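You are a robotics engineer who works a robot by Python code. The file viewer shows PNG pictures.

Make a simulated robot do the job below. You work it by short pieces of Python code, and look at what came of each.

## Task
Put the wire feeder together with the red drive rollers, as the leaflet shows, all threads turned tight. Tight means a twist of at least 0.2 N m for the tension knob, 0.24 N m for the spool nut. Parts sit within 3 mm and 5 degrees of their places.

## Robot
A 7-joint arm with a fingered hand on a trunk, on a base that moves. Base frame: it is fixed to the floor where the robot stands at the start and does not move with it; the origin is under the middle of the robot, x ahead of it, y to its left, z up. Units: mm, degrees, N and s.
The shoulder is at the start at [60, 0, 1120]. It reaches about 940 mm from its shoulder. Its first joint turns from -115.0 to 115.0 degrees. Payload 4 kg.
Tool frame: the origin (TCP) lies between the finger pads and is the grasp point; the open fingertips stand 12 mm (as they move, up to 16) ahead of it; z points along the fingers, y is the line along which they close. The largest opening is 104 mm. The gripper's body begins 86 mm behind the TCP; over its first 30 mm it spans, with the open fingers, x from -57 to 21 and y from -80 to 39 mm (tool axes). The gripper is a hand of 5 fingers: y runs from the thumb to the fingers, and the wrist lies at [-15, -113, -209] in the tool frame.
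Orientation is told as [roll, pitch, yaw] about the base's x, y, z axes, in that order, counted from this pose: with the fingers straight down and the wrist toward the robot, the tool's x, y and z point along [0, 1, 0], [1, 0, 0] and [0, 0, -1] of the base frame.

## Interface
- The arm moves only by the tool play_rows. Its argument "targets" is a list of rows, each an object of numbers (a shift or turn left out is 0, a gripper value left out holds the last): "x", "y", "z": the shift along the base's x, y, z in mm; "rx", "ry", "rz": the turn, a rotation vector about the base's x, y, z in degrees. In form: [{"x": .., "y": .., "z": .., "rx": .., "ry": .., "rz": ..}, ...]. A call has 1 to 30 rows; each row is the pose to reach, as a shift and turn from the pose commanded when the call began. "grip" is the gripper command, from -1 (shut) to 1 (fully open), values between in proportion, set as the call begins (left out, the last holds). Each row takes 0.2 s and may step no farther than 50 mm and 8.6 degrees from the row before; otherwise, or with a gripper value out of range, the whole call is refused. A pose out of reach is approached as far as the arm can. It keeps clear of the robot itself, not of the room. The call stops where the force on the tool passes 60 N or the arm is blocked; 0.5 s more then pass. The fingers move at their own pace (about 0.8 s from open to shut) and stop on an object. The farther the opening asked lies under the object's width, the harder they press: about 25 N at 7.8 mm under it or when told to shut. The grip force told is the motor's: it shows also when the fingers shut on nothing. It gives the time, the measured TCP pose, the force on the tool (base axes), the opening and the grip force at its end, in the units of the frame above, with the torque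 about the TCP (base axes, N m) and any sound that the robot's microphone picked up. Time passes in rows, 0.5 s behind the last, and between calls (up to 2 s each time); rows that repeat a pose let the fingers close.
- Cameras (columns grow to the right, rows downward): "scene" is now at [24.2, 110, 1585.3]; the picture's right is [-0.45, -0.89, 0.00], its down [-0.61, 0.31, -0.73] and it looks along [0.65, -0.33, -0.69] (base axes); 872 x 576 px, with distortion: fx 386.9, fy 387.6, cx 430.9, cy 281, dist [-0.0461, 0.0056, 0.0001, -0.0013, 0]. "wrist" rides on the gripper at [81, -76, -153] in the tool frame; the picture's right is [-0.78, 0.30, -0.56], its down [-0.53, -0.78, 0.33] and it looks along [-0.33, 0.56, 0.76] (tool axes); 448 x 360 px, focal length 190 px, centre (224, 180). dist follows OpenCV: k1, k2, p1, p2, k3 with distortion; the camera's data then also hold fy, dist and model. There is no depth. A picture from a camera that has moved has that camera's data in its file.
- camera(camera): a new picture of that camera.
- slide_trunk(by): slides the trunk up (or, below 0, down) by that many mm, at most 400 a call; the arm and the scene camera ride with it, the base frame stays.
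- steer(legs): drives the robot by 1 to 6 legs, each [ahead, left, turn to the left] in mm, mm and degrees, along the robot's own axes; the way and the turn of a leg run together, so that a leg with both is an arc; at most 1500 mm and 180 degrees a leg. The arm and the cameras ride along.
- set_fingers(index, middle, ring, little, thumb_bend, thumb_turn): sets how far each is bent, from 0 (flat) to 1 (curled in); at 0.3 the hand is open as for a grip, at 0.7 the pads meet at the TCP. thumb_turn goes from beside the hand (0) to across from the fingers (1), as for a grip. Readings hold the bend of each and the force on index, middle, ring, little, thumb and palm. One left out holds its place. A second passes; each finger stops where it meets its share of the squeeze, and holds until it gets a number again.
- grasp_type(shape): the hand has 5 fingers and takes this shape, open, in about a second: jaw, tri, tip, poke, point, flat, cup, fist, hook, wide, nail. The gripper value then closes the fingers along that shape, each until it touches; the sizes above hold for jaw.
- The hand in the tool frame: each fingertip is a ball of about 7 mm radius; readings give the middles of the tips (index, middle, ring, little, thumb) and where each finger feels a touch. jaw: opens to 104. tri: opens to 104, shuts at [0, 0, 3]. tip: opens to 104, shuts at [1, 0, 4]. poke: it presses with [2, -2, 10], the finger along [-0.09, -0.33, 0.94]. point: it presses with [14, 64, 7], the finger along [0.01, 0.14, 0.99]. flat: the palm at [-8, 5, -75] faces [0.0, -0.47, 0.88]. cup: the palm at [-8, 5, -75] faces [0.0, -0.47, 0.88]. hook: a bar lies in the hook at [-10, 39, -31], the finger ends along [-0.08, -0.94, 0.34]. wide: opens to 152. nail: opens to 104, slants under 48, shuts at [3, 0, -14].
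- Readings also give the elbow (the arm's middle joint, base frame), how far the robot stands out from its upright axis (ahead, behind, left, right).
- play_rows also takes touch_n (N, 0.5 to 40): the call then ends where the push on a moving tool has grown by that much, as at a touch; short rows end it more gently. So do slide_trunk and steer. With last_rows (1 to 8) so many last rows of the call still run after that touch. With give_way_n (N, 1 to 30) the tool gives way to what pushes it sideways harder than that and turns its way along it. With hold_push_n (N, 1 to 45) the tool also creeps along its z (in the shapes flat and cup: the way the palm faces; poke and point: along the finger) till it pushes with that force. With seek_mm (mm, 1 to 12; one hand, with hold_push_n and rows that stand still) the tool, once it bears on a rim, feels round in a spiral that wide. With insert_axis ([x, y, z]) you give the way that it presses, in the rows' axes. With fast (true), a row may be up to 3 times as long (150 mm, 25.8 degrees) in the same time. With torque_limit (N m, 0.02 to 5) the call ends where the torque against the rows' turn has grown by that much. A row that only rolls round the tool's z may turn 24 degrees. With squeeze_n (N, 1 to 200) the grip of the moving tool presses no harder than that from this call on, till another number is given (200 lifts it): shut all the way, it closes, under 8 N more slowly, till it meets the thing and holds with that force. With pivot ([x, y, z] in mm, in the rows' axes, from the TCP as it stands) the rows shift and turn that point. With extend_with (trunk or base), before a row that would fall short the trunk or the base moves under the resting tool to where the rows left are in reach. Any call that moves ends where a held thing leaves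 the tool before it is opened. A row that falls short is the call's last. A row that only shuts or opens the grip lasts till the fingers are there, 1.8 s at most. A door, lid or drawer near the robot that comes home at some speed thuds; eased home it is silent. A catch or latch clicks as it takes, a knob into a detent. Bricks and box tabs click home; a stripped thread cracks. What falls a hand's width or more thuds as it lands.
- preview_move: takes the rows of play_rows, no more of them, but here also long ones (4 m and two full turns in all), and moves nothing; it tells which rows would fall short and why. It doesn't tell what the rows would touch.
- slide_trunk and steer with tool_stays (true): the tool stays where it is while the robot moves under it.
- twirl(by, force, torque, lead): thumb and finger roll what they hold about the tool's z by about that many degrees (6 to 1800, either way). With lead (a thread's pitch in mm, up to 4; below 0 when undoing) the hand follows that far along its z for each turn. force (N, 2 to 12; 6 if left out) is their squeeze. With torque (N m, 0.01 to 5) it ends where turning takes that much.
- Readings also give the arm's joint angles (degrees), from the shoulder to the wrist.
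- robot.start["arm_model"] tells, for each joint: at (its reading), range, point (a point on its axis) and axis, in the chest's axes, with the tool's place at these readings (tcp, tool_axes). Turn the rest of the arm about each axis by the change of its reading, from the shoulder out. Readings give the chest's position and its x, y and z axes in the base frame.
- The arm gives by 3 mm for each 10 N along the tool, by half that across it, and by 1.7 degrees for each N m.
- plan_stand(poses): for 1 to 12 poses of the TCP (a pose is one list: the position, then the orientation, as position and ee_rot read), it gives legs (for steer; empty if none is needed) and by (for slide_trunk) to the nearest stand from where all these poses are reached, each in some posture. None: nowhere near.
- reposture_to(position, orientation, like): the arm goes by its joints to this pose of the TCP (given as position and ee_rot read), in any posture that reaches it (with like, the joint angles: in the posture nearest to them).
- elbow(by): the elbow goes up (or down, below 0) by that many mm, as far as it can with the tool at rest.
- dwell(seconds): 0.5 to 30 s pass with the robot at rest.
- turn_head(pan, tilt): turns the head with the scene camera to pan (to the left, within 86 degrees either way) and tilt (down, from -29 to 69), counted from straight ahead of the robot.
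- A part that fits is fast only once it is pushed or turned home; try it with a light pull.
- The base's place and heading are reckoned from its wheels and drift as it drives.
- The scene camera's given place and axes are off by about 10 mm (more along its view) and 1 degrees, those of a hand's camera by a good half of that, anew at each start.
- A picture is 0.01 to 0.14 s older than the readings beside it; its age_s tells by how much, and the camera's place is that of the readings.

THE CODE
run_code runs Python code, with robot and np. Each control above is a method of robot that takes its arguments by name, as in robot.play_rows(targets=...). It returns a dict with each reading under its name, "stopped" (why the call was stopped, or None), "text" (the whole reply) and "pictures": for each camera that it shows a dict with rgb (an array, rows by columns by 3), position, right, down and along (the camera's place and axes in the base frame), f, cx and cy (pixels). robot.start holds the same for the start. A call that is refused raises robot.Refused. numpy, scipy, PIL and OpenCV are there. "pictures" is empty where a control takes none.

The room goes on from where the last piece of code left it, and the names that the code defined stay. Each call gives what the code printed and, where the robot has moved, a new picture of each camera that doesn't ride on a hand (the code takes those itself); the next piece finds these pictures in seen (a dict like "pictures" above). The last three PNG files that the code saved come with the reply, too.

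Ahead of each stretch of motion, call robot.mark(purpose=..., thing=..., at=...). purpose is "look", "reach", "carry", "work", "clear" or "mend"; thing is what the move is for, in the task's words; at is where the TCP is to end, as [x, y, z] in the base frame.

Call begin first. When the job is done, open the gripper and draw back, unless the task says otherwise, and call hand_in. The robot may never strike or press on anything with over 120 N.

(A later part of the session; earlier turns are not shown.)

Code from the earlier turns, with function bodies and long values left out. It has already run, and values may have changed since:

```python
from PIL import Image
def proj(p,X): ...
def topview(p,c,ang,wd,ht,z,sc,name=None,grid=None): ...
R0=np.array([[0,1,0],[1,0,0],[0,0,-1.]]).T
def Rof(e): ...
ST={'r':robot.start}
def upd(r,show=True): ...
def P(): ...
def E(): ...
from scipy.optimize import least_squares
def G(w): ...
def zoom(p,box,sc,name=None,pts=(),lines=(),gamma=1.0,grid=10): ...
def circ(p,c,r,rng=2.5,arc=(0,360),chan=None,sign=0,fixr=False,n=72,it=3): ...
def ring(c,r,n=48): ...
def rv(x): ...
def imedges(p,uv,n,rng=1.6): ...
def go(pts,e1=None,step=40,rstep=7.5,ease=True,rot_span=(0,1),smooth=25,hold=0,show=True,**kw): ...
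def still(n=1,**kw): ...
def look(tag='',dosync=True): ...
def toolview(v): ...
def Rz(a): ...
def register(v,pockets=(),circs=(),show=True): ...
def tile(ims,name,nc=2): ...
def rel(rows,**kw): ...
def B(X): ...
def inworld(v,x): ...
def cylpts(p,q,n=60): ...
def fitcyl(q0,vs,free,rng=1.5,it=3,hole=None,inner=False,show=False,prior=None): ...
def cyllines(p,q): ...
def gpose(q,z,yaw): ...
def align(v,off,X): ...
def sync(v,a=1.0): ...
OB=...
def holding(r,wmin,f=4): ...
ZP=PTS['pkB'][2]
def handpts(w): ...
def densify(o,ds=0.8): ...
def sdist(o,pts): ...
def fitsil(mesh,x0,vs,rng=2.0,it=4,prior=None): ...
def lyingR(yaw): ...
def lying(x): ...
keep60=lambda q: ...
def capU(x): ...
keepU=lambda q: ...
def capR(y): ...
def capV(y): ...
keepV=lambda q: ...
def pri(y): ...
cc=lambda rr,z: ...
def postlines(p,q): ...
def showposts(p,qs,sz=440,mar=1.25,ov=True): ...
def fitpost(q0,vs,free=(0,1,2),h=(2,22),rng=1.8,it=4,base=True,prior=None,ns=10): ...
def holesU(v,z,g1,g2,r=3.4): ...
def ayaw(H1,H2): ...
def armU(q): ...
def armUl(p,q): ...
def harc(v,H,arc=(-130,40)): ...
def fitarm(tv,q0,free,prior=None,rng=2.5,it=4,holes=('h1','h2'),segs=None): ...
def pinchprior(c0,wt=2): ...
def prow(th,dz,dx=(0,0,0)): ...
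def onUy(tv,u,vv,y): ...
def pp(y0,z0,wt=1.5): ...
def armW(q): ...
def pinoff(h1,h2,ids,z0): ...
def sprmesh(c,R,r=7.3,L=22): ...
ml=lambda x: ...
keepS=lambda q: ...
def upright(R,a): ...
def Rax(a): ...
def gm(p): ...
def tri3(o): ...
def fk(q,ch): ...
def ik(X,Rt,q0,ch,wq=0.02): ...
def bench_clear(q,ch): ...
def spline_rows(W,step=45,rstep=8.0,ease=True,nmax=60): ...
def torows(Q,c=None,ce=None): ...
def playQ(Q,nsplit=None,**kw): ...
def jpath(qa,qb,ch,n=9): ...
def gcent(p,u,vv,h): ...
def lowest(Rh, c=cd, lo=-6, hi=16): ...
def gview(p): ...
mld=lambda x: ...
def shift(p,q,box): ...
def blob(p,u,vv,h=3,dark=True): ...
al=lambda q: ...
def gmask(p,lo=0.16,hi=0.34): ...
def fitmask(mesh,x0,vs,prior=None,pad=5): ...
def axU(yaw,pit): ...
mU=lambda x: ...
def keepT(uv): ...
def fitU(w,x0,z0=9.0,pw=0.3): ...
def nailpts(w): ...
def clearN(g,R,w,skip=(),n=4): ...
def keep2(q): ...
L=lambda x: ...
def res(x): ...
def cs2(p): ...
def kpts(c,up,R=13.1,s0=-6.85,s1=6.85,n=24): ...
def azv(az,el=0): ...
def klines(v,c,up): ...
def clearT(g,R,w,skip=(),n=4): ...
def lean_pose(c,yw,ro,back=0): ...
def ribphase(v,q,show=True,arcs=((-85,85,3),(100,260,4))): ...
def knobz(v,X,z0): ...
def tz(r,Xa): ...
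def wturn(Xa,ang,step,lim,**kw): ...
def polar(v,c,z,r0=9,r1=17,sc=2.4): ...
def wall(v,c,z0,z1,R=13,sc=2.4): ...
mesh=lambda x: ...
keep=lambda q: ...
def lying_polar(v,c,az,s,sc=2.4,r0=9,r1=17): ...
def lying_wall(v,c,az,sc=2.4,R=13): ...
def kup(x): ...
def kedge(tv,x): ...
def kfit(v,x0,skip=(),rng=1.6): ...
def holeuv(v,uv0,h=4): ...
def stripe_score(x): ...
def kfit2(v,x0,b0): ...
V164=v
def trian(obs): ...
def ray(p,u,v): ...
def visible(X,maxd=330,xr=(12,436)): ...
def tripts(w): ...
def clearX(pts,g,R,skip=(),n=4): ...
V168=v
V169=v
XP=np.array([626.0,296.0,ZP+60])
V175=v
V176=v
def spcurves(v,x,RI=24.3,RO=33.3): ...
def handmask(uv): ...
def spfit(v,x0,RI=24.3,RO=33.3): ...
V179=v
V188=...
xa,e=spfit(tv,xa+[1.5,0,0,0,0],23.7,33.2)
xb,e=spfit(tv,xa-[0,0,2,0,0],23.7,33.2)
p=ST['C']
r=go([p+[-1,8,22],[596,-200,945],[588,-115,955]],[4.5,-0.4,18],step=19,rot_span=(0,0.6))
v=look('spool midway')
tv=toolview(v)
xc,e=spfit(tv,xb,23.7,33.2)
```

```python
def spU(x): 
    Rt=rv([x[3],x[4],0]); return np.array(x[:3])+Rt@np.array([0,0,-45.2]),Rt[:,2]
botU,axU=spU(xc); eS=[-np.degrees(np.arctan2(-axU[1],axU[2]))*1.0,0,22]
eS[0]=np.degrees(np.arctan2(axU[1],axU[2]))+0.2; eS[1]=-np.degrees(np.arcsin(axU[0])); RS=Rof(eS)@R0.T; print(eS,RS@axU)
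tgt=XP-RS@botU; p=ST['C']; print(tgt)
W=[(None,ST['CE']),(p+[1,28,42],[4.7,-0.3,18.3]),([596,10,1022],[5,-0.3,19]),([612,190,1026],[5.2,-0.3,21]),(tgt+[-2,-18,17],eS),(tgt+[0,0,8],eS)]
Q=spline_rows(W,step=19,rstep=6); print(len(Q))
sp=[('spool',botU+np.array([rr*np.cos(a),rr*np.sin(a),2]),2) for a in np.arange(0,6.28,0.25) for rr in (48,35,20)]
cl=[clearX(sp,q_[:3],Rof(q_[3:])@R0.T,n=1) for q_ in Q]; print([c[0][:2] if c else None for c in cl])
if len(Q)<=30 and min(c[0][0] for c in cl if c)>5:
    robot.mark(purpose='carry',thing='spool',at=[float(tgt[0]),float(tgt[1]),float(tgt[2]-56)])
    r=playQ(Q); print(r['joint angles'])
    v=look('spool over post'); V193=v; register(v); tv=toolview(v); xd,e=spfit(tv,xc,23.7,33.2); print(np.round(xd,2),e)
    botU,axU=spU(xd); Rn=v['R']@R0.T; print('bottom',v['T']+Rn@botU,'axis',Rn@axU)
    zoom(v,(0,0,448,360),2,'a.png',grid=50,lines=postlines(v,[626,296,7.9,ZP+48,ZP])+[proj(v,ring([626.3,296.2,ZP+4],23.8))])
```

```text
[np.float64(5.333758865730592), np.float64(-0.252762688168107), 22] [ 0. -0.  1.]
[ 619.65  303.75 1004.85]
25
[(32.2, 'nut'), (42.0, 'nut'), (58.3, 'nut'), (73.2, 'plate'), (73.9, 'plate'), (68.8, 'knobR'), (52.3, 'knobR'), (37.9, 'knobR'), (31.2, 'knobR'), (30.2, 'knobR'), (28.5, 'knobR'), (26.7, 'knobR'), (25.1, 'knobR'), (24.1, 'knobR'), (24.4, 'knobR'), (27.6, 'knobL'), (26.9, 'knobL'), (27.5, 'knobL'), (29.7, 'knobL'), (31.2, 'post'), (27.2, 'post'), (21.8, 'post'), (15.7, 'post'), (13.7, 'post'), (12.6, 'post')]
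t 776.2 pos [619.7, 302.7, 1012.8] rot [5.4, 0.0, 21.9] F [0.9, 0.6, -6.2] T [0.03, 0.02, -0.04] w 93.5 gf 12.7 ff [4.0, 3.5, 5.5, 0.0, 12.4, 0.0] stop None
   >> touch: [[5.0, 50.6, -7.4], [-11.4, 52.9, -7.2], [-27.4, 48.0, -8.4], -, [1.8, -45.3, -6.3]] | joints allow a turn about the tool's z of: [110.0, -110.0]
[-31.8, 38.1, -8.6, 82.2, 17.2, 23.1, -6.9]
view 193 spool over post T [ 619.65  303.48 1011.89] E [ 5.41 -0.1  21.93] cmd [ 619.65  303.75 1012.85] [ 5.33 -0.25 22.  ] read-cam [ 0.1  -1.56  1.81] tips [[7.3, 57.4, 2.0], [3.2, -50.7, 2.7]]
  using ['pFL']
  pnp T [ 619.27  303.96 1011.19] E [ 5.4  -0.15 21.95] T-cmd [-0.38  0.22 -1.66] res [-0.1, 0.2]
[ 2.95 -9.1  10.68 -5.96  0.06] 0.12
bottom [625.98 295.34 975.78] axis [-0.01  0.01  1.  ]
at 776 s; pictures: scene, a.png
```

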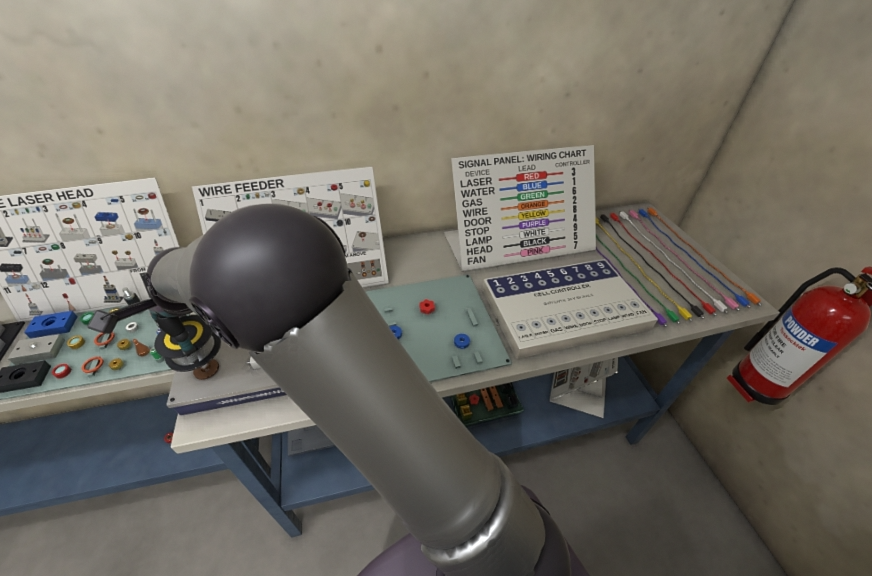

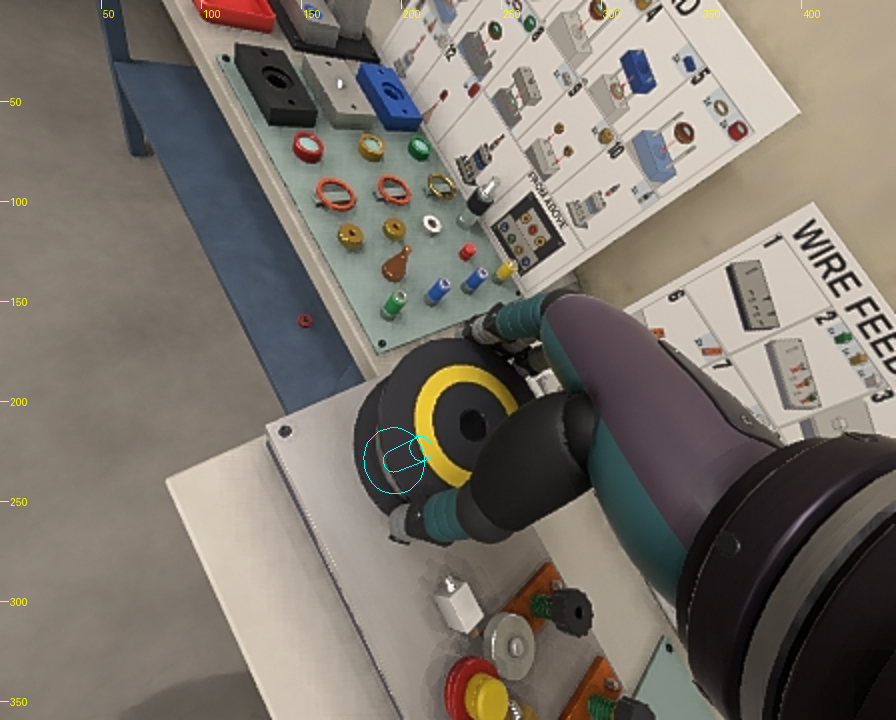

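```python
eS=[6.0,-0.1,22]; RS=Rof(eS)@R0.T; t=np.array([626.1,296.0,ZP+60])-RS@botU; sync(v,0.6)
r=go([t+[0,0,2],t+[0,0,-58]],eS,step=5,ease=False,smooth=0.7,touch_n=4.5,rot_span=(0,0.15))
v=look('spool down'); V194=v; register(v); tv=toolview(v); xe,e=spfit(tv,xd,23.7,33.2); print(np.round(xe,2),e)
botU2,axU2=spU(xe); Rn=v['R']@R0.T; print('bottom',v['T']+Rn@botU2,'top',v['T']+Rn@xe[:3],'axis',Rn@axU2)
zoom(v,(150,140,300,290),6,'a.png',grid=50,gamma=0.7,lines=[proj(v,ring(XP,5))])
```

```text
t 779.8 pos [619.5, 303.5, 951.9] rot [6.1, 0.0, 22.0] F [2.5, 1.0, -2.7] T [0.08, 0.09, 0.0] w 92.6 gf 12.8 ff [4.4, 3.6, 6.1, 0.0, 11.0, 0.1] stop stopped in row 13: the force on the tool changed by as much as was asked; the commanded pose now lies on the row's line, as far along as the tool got
   >> touch: [[5.0, 50.9, -8.3], [-12.0, 51.9, -7.4], [-27.1, 48.7, -8.9], -, [1.6, -45.1, -8.0]] | joints allow a turn about the tool's z of: [120.0, -110.0] | stopped in row 13: the force on the tool changed by as much as was asked; the commanded pose now lies on the row's line, as far along as the tool got
view 194 spool down T [619.81 303.54 951.41] E [ 6.07 -0.03 21.97] cmd [619.5 303.5 951.9] [ 6.1  0.  22. ] read-cam [-0.62 -0.08  0.98] tips [[6.9, 57.0, 2.4], [2.8, -50.3, 3.2]]
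  using ['pFL']
  pnp T [619.12 304.02 950.83] E [ 6.09 -0.01 21.96] T-cmd [-0.38  0.52 -1.07] res [-0.4, 0.1]
[ 2.76 -9.46 11.16 -6.29 -0.1 ] 0.11
bottom [625.77 295.11 915.72] top [625.63 295.23 960.92] axis [-0.  0.  1.]
at 780 s; pictures: scene, a.png
```

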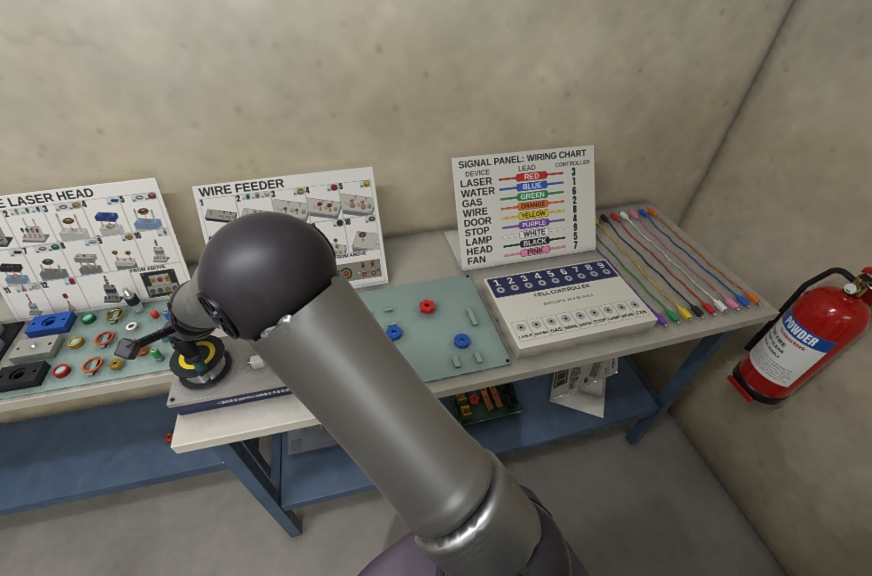

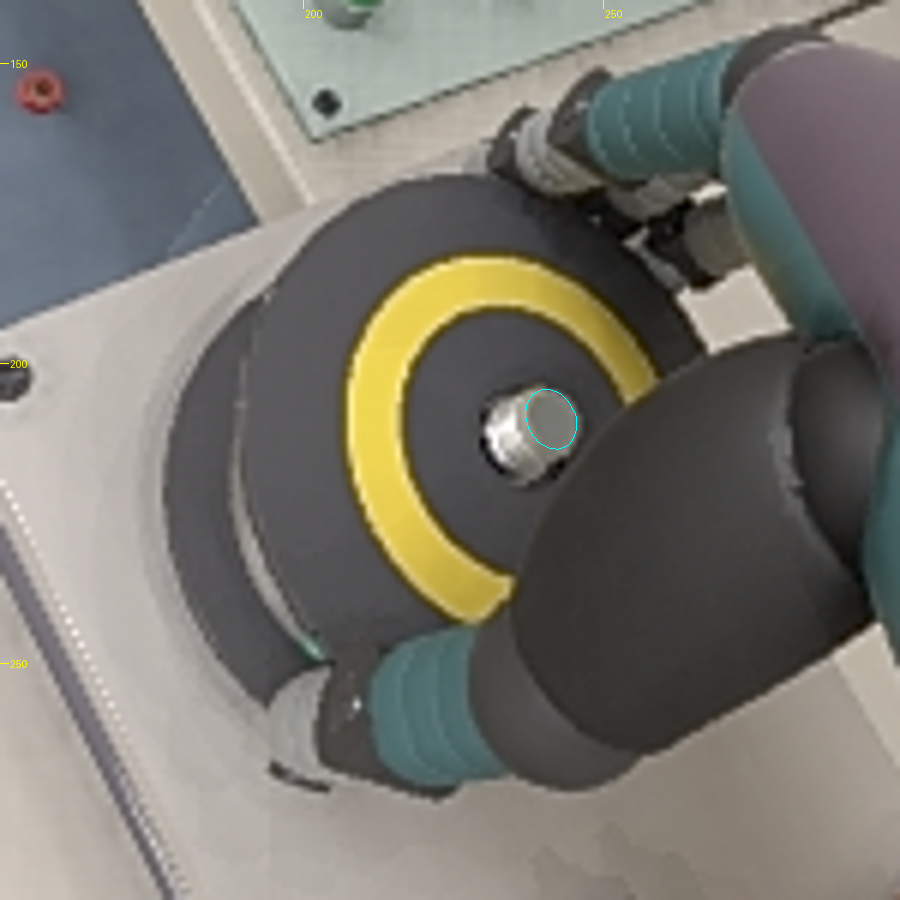

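```python
def nutcurve(x,z,n=180):
    a=np.linspace(0,2*np.pi,n,endpoint=False); rr=x[2]+x[3]*np.cos(6*(a-np.radians(x[4])))+x[6]*np.cos(12*(a-np.radians(x[4])))
    return np.stack([x[0]+rr*np.cos(a),x[1]+rr*np.sin(a),z+0*a],1),a
ims=[Image.fromarray(topview(w,(600,-192),0,70,70,887,6)) for w in (V175,V176,V179,V188,V168,V169)]
tile(ims,'a.png',nc=3)
obs=[]
for w in (V175,V176,V179,V188,V168,V169):
    f=circ(w,[599.5,-192,887],6.4,rng=3); print(f and (np.round(f['c'],1),round(f['r'],1),f['n']))
    if f and f['n']>40: obs.append((w,*f['uv']))
print(tri3(obs))
w=V164; uv=proj(w,[600,-192,878])[0]; im1=zoom(w,(uv[0]-14,uv[1]-14,int(uv[0]-14)+28,int(uv[1]-14)+28),16,gamma=0.6)
w=V169; uv=proj(w,[600,-192,878])[0]; im2=zoom(w,(uv[0]-22,uv[1]-22,int(uv[0]-22)+44,int(uv[1]-22)+44),10,gamma=0.6)
tile([im1,im2],'b.png')
```

```text
(array([ 599.5, -195.6,  887. ]), np.float64(6.5), 72)
(array([ 599.6, -195.4,  887. ]), np.float64(6.4), 71)
(array([ 599.6, -195.8,  887. ]), np.float64(6.4), 72)
(array([ 599.9, -195.3,  887. ]), np.float64(6.4), 72)
(array([ 597.6, -195.8,  887. ]), np.float64(5.9), 67)
(array([ 598.3, -195.5,  887. ]), np.float64(6.0), 68)
(array([ 600.51, -194.87,  884.84]), [[0.0, -0.2], [0.0, 0.1], [-0.4, -0.2], [-0.4, 0.3], [0.5, -0.1], [-0.1, 0.3]])
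at 780 s; pictures: a.png, b.png
```

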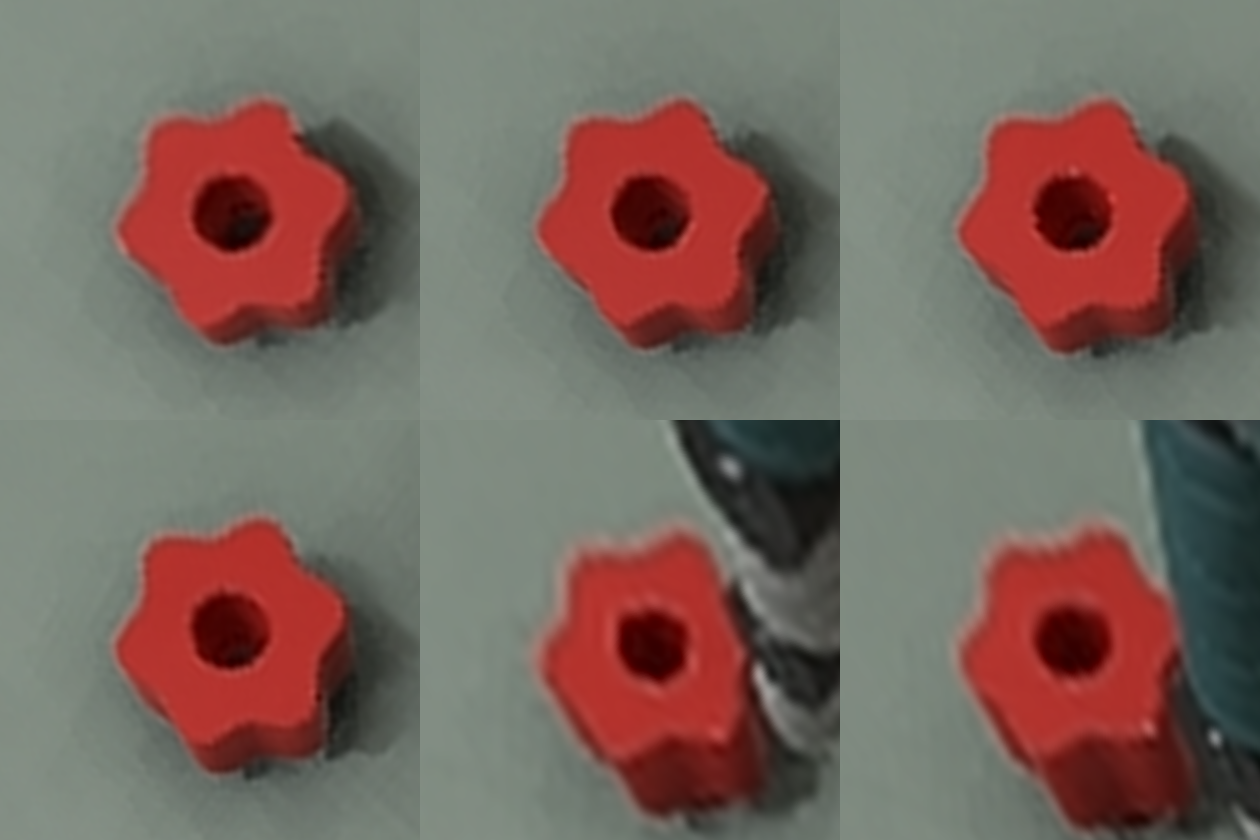

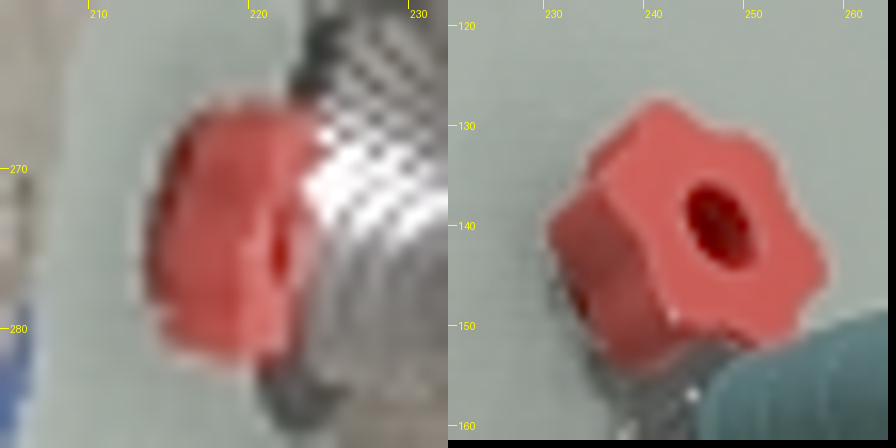

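```python
OB['spoolP']=[(626.0,296.0,50,959.5)]
cn=np.array([600.3,-195.0]); OB['nut']=[(*cn,20,886)]; yn=10.0
p=P(); ST['C']=p.copy(); ST['CE']=E(); gn=gpose(cn,882.5,yn); h=np.array([gn[0],gn[1],912.0])
robot.mark(purpose='clear',thing='spool',at=[float(p[0]),float(p[1]),995.0])
W=[(None,ST['CE']),(p+[0,0,36],[4,0,21.5]),([616,200,1008],[1,0,19]),([606,-70,995],[0,0,13]),(h+[1,10,22],[0,0,10.3]),(h,[0,0,yn])]
Q=spline_rows(W,step=38,rstep=8); print(len(Q))
r=upd(robot.play_rows(targets=[dict(x=0,y=0,z=-0.7)]*3+torows(Q[:3]),grip=2*132/152-1))
if not r['stopped']:
    ST['C']=Q[2,:3].copy(); ST['CE']=Q[2,3:].copy()
    v=look('spool released'); V195=v; register(v)
    q,e=fitcyl([626,296,49.4,959,913.7,8.4],[(v,[('t',-75,-25),('t',95,215),('b',135,215)])],(0,1),rng=2.2); print(q,e)
    f=circ(v,[626,296,959.2],33.2,rng=2.5,arc=(60,240)); print(f['c'],f['r'])
    zoom(v,(130,130,300,300),5,'b.png',gamma=0.7,lines=cyllines(v,[626,296,49.4,959,913.7,8.4])+[proj(v,ring(XP,5))])
    robot.mark(purpose='reach',thing='spool nut',at=[float(a) for a in gn])
    W=[(None,ST['CE'])]+([(p+[0,-6,44],[3,0,21])] if ST['C'][2]<p[2]+30 else [])+W[2:]
    r=playQ(spline_rows(W,step=38,rstep=8))
    if not r['stopped']:
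        r=upd(robot.grasp_type(shape='tip'))
        v=look('above nut'); V196=v; register(v,circs=[('blue1',17.6),('blue2',17.6)])
        f=circ(v,[*cn,885.7],6.3,rng=2.5); print(f['c'],f['r'],f['n'])
        tile([Image.fromarray(topview(v,cn,0,70,70,885.7,7)),zoom(v,(100,100,320,320),2.2,gamma=0.7,grid=50)],'a.png')
```

```text
21
t 782.6 pos [619.8, 300.8, 994.2] rot [3.4, -0.1, 21.2] F [-0.8, 0.2, -0.7] T [-0.02, 0.02, -0.01] w 133.6 gf 0.1 ff [0.1, 0.0, 0.1, 0.1, 0.1, 0.1] stop None
   >> joints allow a turn about the tool's z of: [110.0, -110.0]
view 195 spool released T [619.43 300.46 993.85] E [ 3.43 -0.2  21.14] cmd [619.36 299.18 995.66] [ 3.46  0.   21.3 ] read-cam [0.74 0.68 0.7 ] tips [[6.5, 72.5, -6.1], [-0.3, -72.4, -6.1]]
  using ['pFL', 'pBL']
  pnp T [618.39 300.3  993.31] E [ 3.47 -0.23 21.09] T-cmd [-0.97  1.12 -2.35] res [-0.2, 0.1, -0.0, 0.2]
[625.22 296.07  49.4  959.   913.7    8.4 ] 0.56
[626.53 294.98 959.2 ] 33.339740924442744
t 787.3 pos [600.9, -196.0, 911.8] rot [-0.1, 0.2, 9.9] F [0.2, 0.6, -0.4] T [0.01, 0.01, 0.01] w 133.6 gf 0.1 ff [0.0, 0.0, 0.1, 0.0, 0.0, 0.1] stop None
   >> joints allow a turn about the tool's z of: [190.0, -140.0]
t 788.2 pos [600.9, -195.9, 912.0] rot [-0.1, 0.1, 9.9] F [0.7, 0.4, -0.1] T [0.03, -0.02, -0.01] w 98.3 gf 0.0 ff [0.0, 0.0, 0.0, 0.0, 0.0, 0.0] stop None
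view 196 above nut T [ 601.05 -196.44  911.15] E [-0.09  0.09  9.91] cmd [ 600.33 -195.2   912.  ] [ 0.  0. 10.] read-cam [-0.3   1.08  1.7 ] tips [[-0.5, 58.8, 2.0], [0.0, -60.4, 1.2]]
  using ['mBL', 'pBR', 'blue1']
  pnp T [ 601.17 -196.3   911.23] E [-0.04  0.06  9.91] T-cmd [ 0.83 -1.11 -0.77] res [0.3, 0.1, -0.0, -0.2, -0.1, 0.0]
[ 600.   -194.74  885.7 ] 6.348422852326981 71
at 788 s; pictures: scene, b.png, a.png
```

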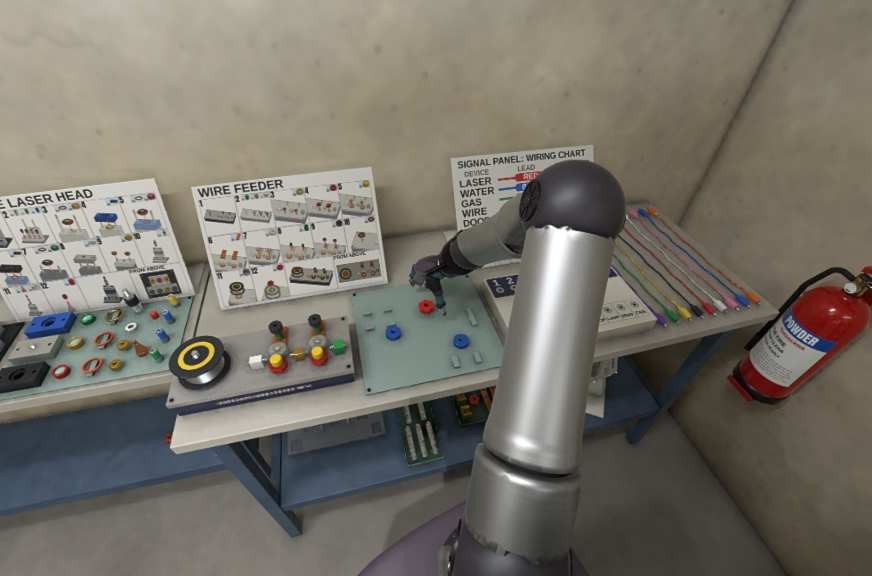

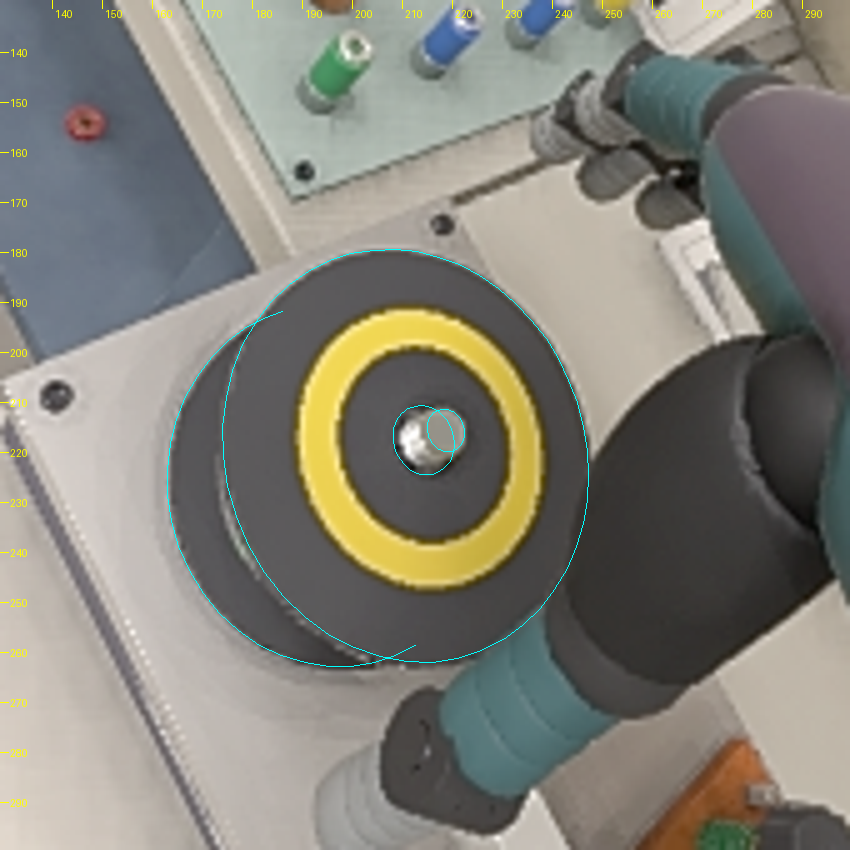

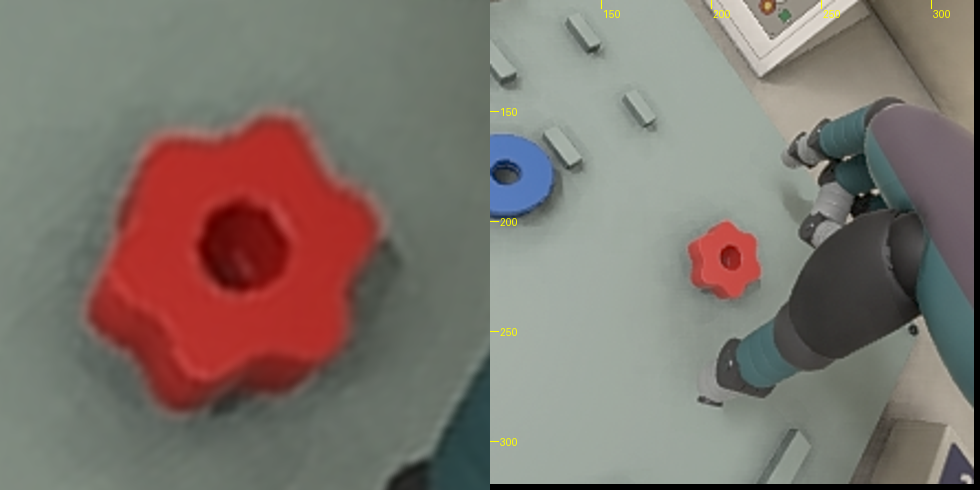

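```python
def nutfit(v,c,zt,zb,ph,free=(0,1,2,3,4,5),rng=2.2,mask=None):
    x=np.array([c[0],c[1],17.5,2.0,ph,zb,0.3],float); free=list(free); a0=cylpts(v,c)
    def cur(x):
        Xt,a=nutcurve(x,zt); Xb,_=nutcurve(x,x[5]); d=(np.degrees(a-a0)+180)%360-180
        h=np.linspace(0,2*np.pi,30); Xh=np.stack([x[0]+6.35*np.cos(h),x[1]+6.35*np.sin(h),zt+0*h],1)
        return [(Xt,np.abs(d)<75),(Xb,np.abs(d)>125),(Xh,np.ones(30,bool))]
    for it in range(4):
        D=[]
        for Xc,m0 in cur(x):
            uv=proj(v,Xc); d=np.gradient(uv,axis=0); n=np.stack([-d[:,1],d[:,0]],1); n/=np.linalg.norm(n,axis=1)[:,None]
            ee,m=imedges(v,uv,n,rng if it<2 else 1.2); D.append((n,ee,m0&(m>2)&(mask(uv) if mask else True)))
        def res(y):
            z=x.copy(); z[free]=y; return np.concatenate([((proj(v,Xc)-ee)*n).sum(1)[ok] for (Xc,_),(n,ee,ok) in zip(cur(z),D)])
        s=least_squares(res,x[free],loss='cauchy',f_scale=0.3); x[free]=s.x
    return x,round(float(np.median(np.abs(s.fun))),2),[proj(v,Xc) for Xc,_ in cur(x)]
xn,e,ln=nutfit(V196,[600,-194.8],885.7,872,43); print(np.round(xn,2),e)
im1=zoom(V196,(185,192,230,237),10,lines=ln)
cn=xn[:2].copy(); yn=float(xn[4]-30); gn=gpose(cn,882.3,yn); sync(V196,0.6)
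robot.mark(purpose='reach',thing='spool nut',at=[float(a) for a in gn])
r=go([gn+[0,0,13],gn],[0,0,yn],step=6,grip=G(48),rot_span=(0,0.6))
v=look('at nut'); V197=v; register(v,circs=[('blue1',17.6)]); tv=toolview(v)
x=np.linalg.inv(v['R']@R0.T)@(np.array([*cn,885.7])-v['T']); print('nut top in U',x)
xu,e,ln=nutfit(tv,x[:2],x[2],x[2]-(885.7-xn[5]),30,free=(0,1,4)); print(np.round(xu,2),e,tv['tipsU'][[0,4]])
tile([im1,zoom(tv,(190,180,255,245),7,lines=ln)],'a.png')
```

```text
[ 599.98 -194.73   17.51    1.82   41.49  873.      0.3 ] 0.11
t 790.0 pos [601.0, -194.0, 880.8] rot [-0.3, -0.2, 11.4] F [0.2, 0.0, 0.1] T [0.01, -0.01, 0.03] w 46.8 gf 0.1 ff [0.1, 0.1, 0.1, 0.0, 0.0, 0.0] stop None
   >> joints allow a turn about the tool's z of: [210.0, -150.0]
view 197 at nut T [ 600.57 -193.71  880.46] E [-0.23 -0.22 11.43] cmd [ 600.02 -194.93  882.3 ] [ 0.    0.   11.49] read-cam [ 0.86 -0.58  0.68] tips [[0.4, 30.9, 4.5], [-0.9, -32.1, 2.7]]
  using ['mBL', 'blue1']
  pnp T [ 600.29 -193.56  880.13] E [-0.2  -0.23 11.44] T-cmd [ 0.26  1.37 -2.17] res [0.1, 0.1, -0.0, -0.0]
nut top in U [-0.51 -1.11  5.56]
[-1.4  -0.44 17.5   2.   29.81 -7.14  0.3 ] 0.22 [[ 30.9   0.4  -4.5]
 [-32.1  -0.9  -2.7]]
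at 790 s; pictures: scene, a.png
```

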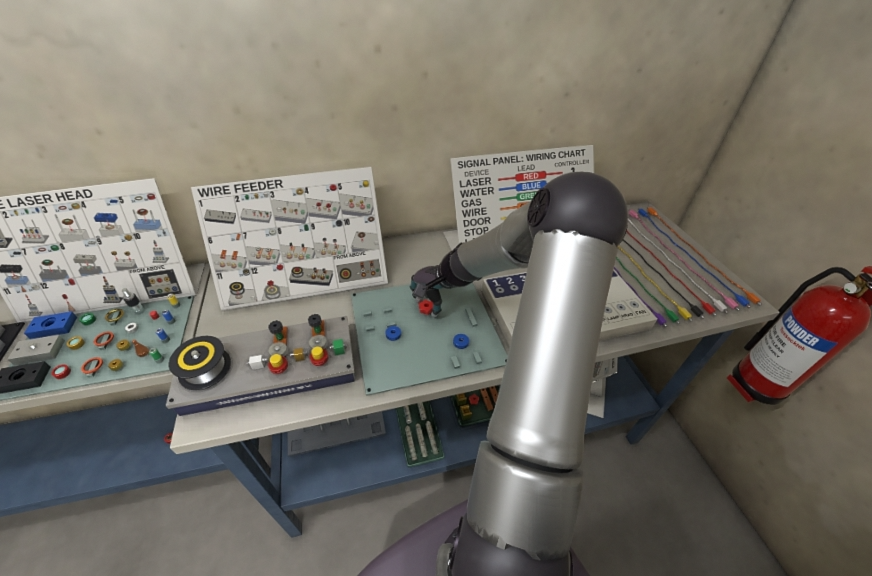

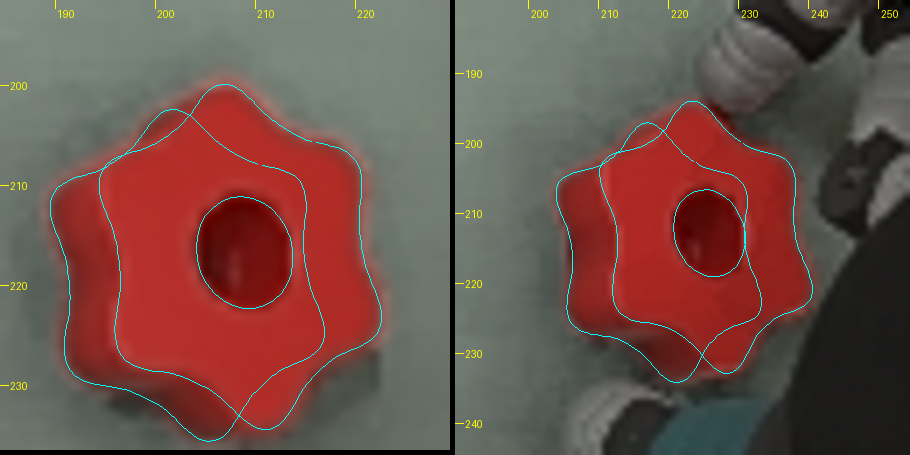

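```python
dc=Rz(yn)@np.array([-0.2,-0.7,2.2])
r=rel([dc,dc,dc,dc],grip=-1,squeeze_n=5)
for k in range(2):
    if min(r['finger forces'][0],r['finger forces'][4])>3.5: break
    r=still(3)
v=look('nut held'); V198=v; register(v,circs=[('blue1',17.6)]); tv=toolview(v); zt=885.7-v['T'][2]; print('top U',zt)
nm=lambda uv:~(((uv[:,1]>226)&(uv[:,0]<228))|((uv[:,1]<203)&(uv[:,0]>221)&(uv[:,0]<236))|(uv[:,0]>238))
xu,e,ln=nutfit(tv,[-1,0],zt,zt-12.7,30,free=(0,1,4),mask=nm); print(np.round(xu,2),e,tv['tipsU'][[0,4]]); im1=zoom(tv,(190,180,255,245),7,lines=ln)
if holding(r,20,3):
    robot.mark(purpose='carry',thing='spool nut',at=[626.0,296.0,981.0])
    r=rel([[0,0,2.5],[0,0,5],[0,0,6]]+[[0,0,6]]*3)
    v=look('nut lifted'); V199=v; tv=toolview(v); xu2,e,ln=nutfit(tv,xu[:2],zt,zt-12.7,xu[4],free=(0,1,4),mask=nm); print(np.round(xu2,2),e,tv['tipsU'][[0,4]])
    tile([im1,zoom(tv,(190,180,255,245),7,lines=ln)],'a.png')
```

```text
t 791.3 pos [600.6, -194.4, 884.3] rot [-0.4, -0.2, 11.4] F [0.1, 0.0, -0.6] T [0.02, -0.01, 0.0] w 33.4 gf 5.5 ff [4.7, 0.1, 0.0, 0.1, 4.8, 0.0] stop None
   >> mean force: [-0.21, 0.01, 0.16] | touch: [[0.0, 17.4, 3.8], -, -, -, [-0.2, -18.8, 3.2]] | joints allow a turn about the tool's z of: [210.0, -150.0]
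view 198 nut held T [ 600.14 -194.62  883.1 ] E [-0.31 -0.12 11.39] cmd [ 599.97 -195.65  884.5 ] [ 0.    0.   11.49] read-cam [0.93 0.43 2.41] tips [[0.5, 21.9, 3.4], [0.3, -24.6, 3.0]]
  using ['blue1']
  pnp T [ 599.66 -194.58  882.13] E [-0.24 -0.07 11.39] T-cmd [-0.3   1.07 -2.37] res [-0.0, -0.0]
top U 3.574125030025698
[-1.39  0.47 17.5   2.   29.55 -9.13  0.3 ] 0.23 [[ 21.9   0.5  -3.4]
 [-24.6   0.3  -3. ]]
t 792.7 pos [601.6, -194.3, 889.5] rot [-0.4, -0.2, 11.4] F [-0.3, 0.5, -0.6] T [0.02, 0.02, 0.04] w 32.2 gf 4.9 ff [5.0, 0.0, 0.0, 0.1, 5.1, 0.0] stop None
   >> mean force: [-0.21, 0.43, -0.06] | touch: [[-0.5, 18.9, 5.0], -, -, -, [-0.2, -18.0, 2.7]] | joints allow a turn about the tool's z of: [210.0, -150.0]
view 199 nut lifted T [ 600.53 -194.95  889.13] E [-0.33 -0.21 11.42] cmd [ 599.97 -195.65  890.5 ] [ 0.    0.   11.49] read-cam [2.13 1.3  0.75] tips [[0.5, 21.9, 3.4], [0.3, -24.6, 3.0]]
[-1.34  0.37 17.5   2.   29.65 -9.13  0.3 ] 0.2 [[ 21.9   0.5  -3.4]
 [-24.6   0.3  -3. ]]
at 793 s; pictures: scene, a.png
```

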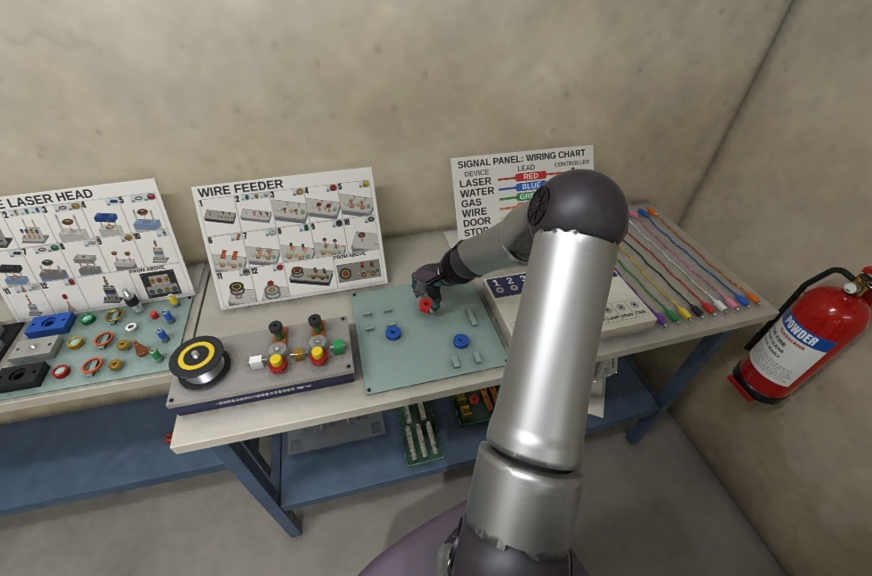

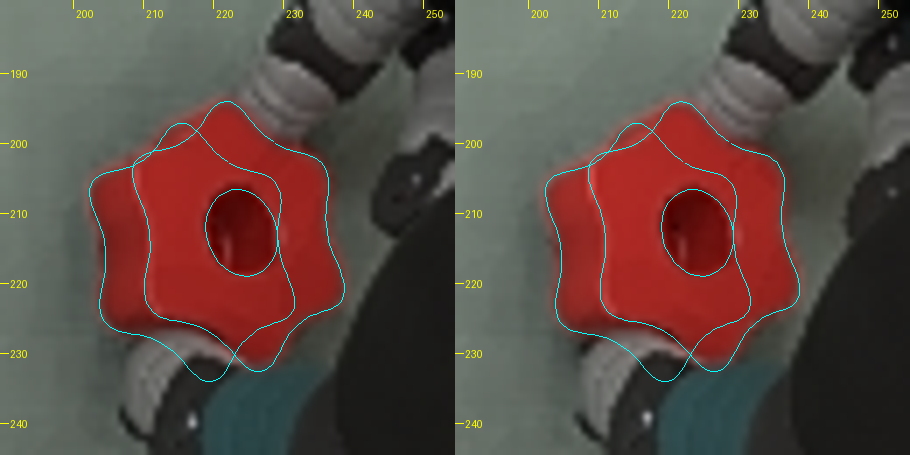

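```python
OB.pop('nut',None)
offn=np.array([-1.2,0.2,-16.4]); yp=22; tgt=XP-Rz(yp)@offn; p=ST['C']
W=[(None,ST['CE']),(p+[1,22,32],[0,0,12]),([604,-50,975],[0,0,14]),([611,100,1001],[0,0,18]),(tgt+[-4,-40,19],[0,0,21.5]),(tgt+[0,0,8],[0,0,yp])]
Q=spline_rows(W,step=20,rstep=6); print(len(Q),np.linalg.norm(np.diff(Q[:,:3],axis=0),axis=1).max())
npts=handpts(36)+[('nut',np.array([rr*np.cos(a),rr*np.sin(a),-14.4]),2) for a in np.arange(0,6.28,0.5) for rr in (18,8)]
cl=[clearX(npts,q_[:3],Rof(q_[3:])@R0.T,n=1) for q_ in Q]; print([c[0][:2] if c else None for c in cl])
if len(Q)<=30 and min(c[0][0] for c in cl if c)>5:
    robot.mark(purpose='carry',thing='spool nut',at=[float(a) for a in tgt-[0,0,4]])
    r=playQ(Q); print(r['joint angles'])
    v=look('nut over post'); V200=v; register(v); tv=toolview(v)
    xu3,e,ln=nutfit(tv,xu2[:2],zt,zt-12.7,xu2[4],free=(0,1,4),mask=nm); print(np.round(xu3,2),e)
    print('hub',inworld(v,[xu3[0],xu3[1],-16.4]))
    f=circ(v,[626,296,959.7],33.2,rng=2.5,arc=(70,235)); print(f['c'],f['r'])
    zoom(v,(150,150,290,290),6,'a.png',gamma=0.8,lines=ln+[proj(v,ring(XP,5)),proj(v,ring([626,296,959.7],33.2))])
```

```text
28 22.098769632942034
[(64.5, 'ribs'), (61.1, 'ribs'), (58.4, 'ribs'), (56.6, 'ribs'), (57.8, 'blue1'), (60.9, 'blue1'), (66.5, 'blue1'), (72.4, 'blue1'), (65.4, 'plate'), (56.4, 'plate'), (54.3, 'plate'), (36.8, 'knobR'), (19.8, 'knobR'), (15.3, 'knobR'), (18.7, 'knobR'), (22.0, 'knobR'), (25.3, 'knobR'), (28.1, 'knobL'), (30.8, 'knobL'), (33.0, 'knobL'), (36.7, 'knobL'), (41.9, 'spoolP'), (33.8, 'spoolP'), (31.1, 'spoolP'), (17.2, 'post'), (12.1, 'post'), (9.0, 'post'), (8.0, 'post')]
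t 799.2 pos [626.9, 298.2, 994.0] rot [-0.4, 0.2, 21.9] F [0.9, 0.4, 0.0] T [0.02, 0.0, -0.02] w 31.4 gf 4.8 ff [5.2, 0.1, 0.0, 0.0, 5.2, 0.0] stop None
   >> touch: [[0.0, 17.8, 4.0], -, -, -, [-0.6, -18.1, 2.7]] | joints allow a turn about the tool's z of: [110.0, -110.0]
[-38.2, 41.3, -16.5, 81.3, 16.4, 22.3, -5.9]
view 200 nut over post T [626.45 297.89 992.6 ] E [-0.33  0.13 21.87] cmd [627.19 296.26 994.09] [ 0.  0. 22.] read-cam [0.9  0.61 2.81] tips [[0.5, 21.9, 3.4], [0.3, -24.6, 3.0]]
  using ['mBL', 'pFL', 'pBL']
  pnp T [626.29 297.94 991.78] E [-0.3   0.06 21.88] T-cmd [-0.89  1.67 -2.31] res [0.1, -0.2, -0.1, 0.0, 0.1, 0.0]
[-1.34  0.61 17.5   2.   27.48 -9.13  0.3 ] 0.22
hub [624.83 297.92 975.38]
[626.19 295.28 959.7 ] 33.22356816566926
at 799 s; pictures: scene, a.png
```

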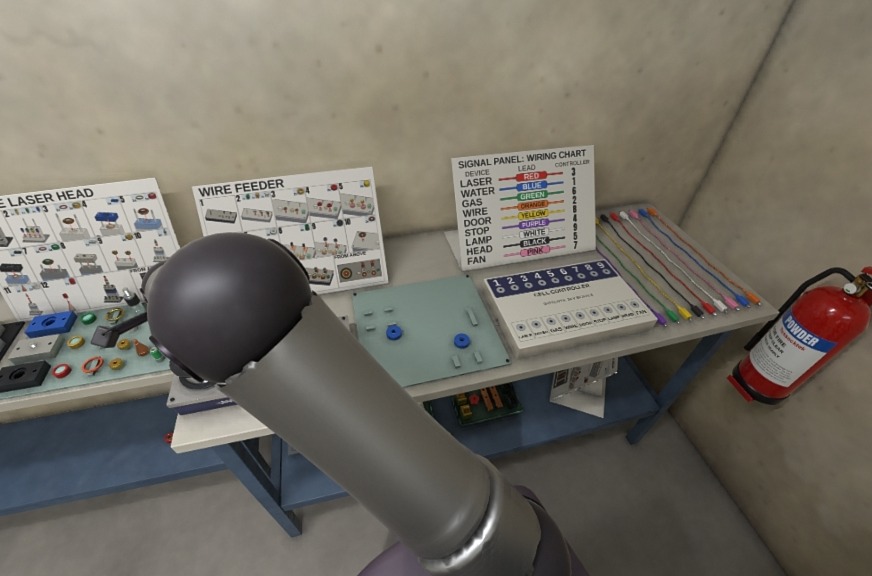

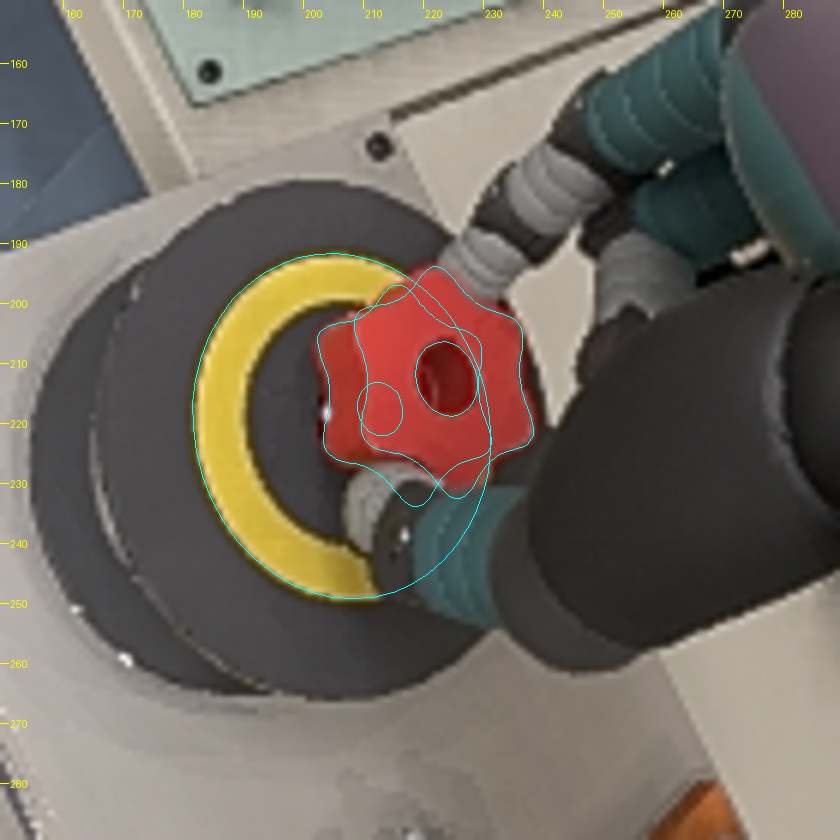

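```python
offn=np.array([xu3[0],xu3[1],-16.4]); t=align(v,offn,[626.05,295.85,969.7]); sync(v,0.6); print(t,ST['C'])
r=go([t+[0,0,3],t+[0,0,-9]],[0,0,yp],step=2.2,ease=False,smooth=0.7,touch_n=2.5,rot_span=(0,0.15))
v=look('nut on post'); V201=v; register(v); tv=toolview(v)
xu4,e,ln=nutfit(tv,xu3[:2],zt,zt-12.7,xu3[4],free=(0,1,4),mask=nm); print(np.round(xu4,2),e)
print('hub',inworld(v,[xu4[0],xu4[1],-16.4]))
zoom(v,(170,170,270,270),8,'a.png',gamma=0.8,lines=ln+[proj(v,ring([626,296,959.7],33.2))])
```

```text
[627.51 295.87 986.1 ] [626.65 297.27 992.7 ]
t 801.3 pos [627.8, 297.5, 982.6] rot [-0.1, 0.0, 22.1] F [-2.1, -0.2, 0.3] T [0.0, -0.01, 0.01] w 31.5 gf 4.5 ff [3.9, 0.0, 0.0, 0.1, 5.7, 0.0] stop stopped in row 8: the force on the tool changed by as much as was asked; the commanded pose now lies on the row's line, as far along as the tool got
   >> touch: [[-0.6, 16.7, 4.6], -, -, -, [0.7, -18.1, 2.6]] | joints allow a turn about the tool's z of: [110.0, -110.0] | stopped in row 8: the force on the tool changed by as much as was asked; the commanded pose now lies on the row's line, as far along as the tool got
view 201 nut on post T [627.65 297.01 982.12] E [-0.06 -0.05 22.14] cmd [627.8 297.5 982.6] [-0.1  0.  22.1] read-cam [0.29 0.97 0.95] tips [[0.5, 21.9, 3.4], [0.4, -24.9, 3.1]]
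  using ['pFL', 'pBL']
  pnp T [626.9  296.62 981.51] E [-0.02 -0.06 22.17] T-cmd [-0.9  -0.88 -1.09] res [-0.1, 0.2, -0.0, 0.0]
[-1.74  0.48 17.5   2.   28.13 -9.13  0.3 ] 0.19
hub [625.13 296.41 965.11]
at 801 s; pictures: scene, a.png
```

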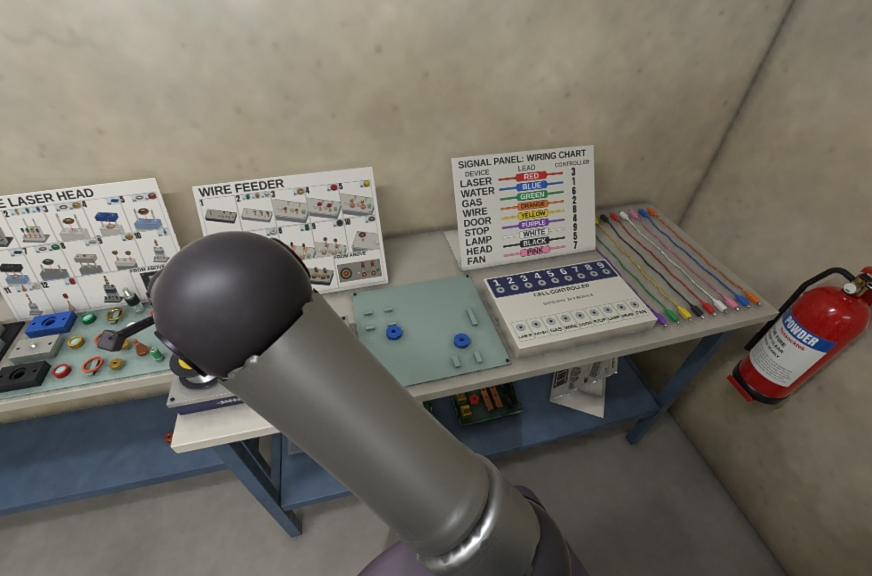

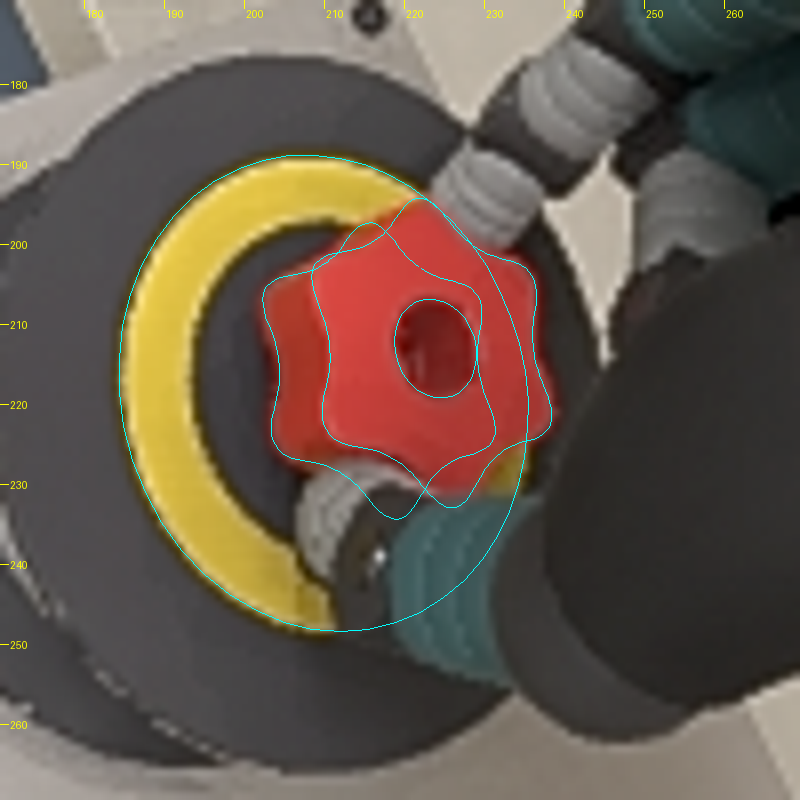

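```python
robot.mark(purpose='work',thing='spool nut',at=[float(a) for a in P()+[0,0,-5.5]])
r=rel([[-0.6,0,-0.6],[-0.8,0,-1.3]],touch_n=2.5)
r=upd(robot.twirl(by=800,force=6,torque=0.1,lead=1.75)); ST['C']=P(); ST['CE']=E()
v=look('nut twirl1'); V202=v; register(v)
def nutz(v,z0,X=(626.0,295.9)):
    f=circ(v,[X[0],X[1],z0],6.35,rng=2.5); c=v['position']; d=f['c']-c; s=((np.array(X)-c[:2])@d[:2])/(d[:2]@d[:2]); return c+s*d,f['r'],f['n']
print(nutz(V201,985),nutz(v,v['T'][2]+3.3))
zoom(v,(170,170,270,270),8,'a.png',gamma=0.8)
```

```text
t 802.1 pos [627.6, 297.1, 982.4] rot [0.0, 0.0, 22.2] F [-0.7, 0.5, 2.0] T [-0.02, 0.01, 0.02] w 31.4 gf 4.4 ff [4.7, 0.0, 0.1, 0.0, 5.2, 0.0] stop None
   >> touch: [[0.4, 16.8, 3.0], -, -, -, [-0.2, -19.4, 3.0]] | joints allow a turn about the tool's z of: [110.0, -110.0]
t 847.9 pos [627.2, 296.3, 978.3] rot [-0.1, 0.0, 22.1] F [-0.1, 0.5, -0.2] T [0.03, 0.02, -0.02] w 36.2 gf 0.0 ff [0.0, 0.1, 0.0, 0.1, 0.1, 0.1] stop None
   >> fingers rolled: 800.0 | strokes: 23
view 202 nut twirl1 T [626.59 295.36 977.67] E [-0.08 -0.1  22.08] cmd [627.2 296.3 978.3] [-0.1  0.  22.1] read-cam [1.21 1.88 1.26] tips [[4.7, 26.1, 5.4], [-5.6, -27.2, 3.2]]
  using ['mBL', 'pFL', 'pBL']
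  pnp T [626.2  295.32 976.7 ] E [-0.01 -0.17 22.13] T-cmd [-1.   -0.98 -1.6 ] res [-0.1, -0.3, -0.0, 0.1, -0.1, 0.1]
(array([626.09, 296.1 , 983.59]), np.float64(6.3171716985278765), 64) (array([625.99, 295.88, 978.41]), np.float64(6.350464401064799), 67)
at 848 s; pictures: scene, a.png
```

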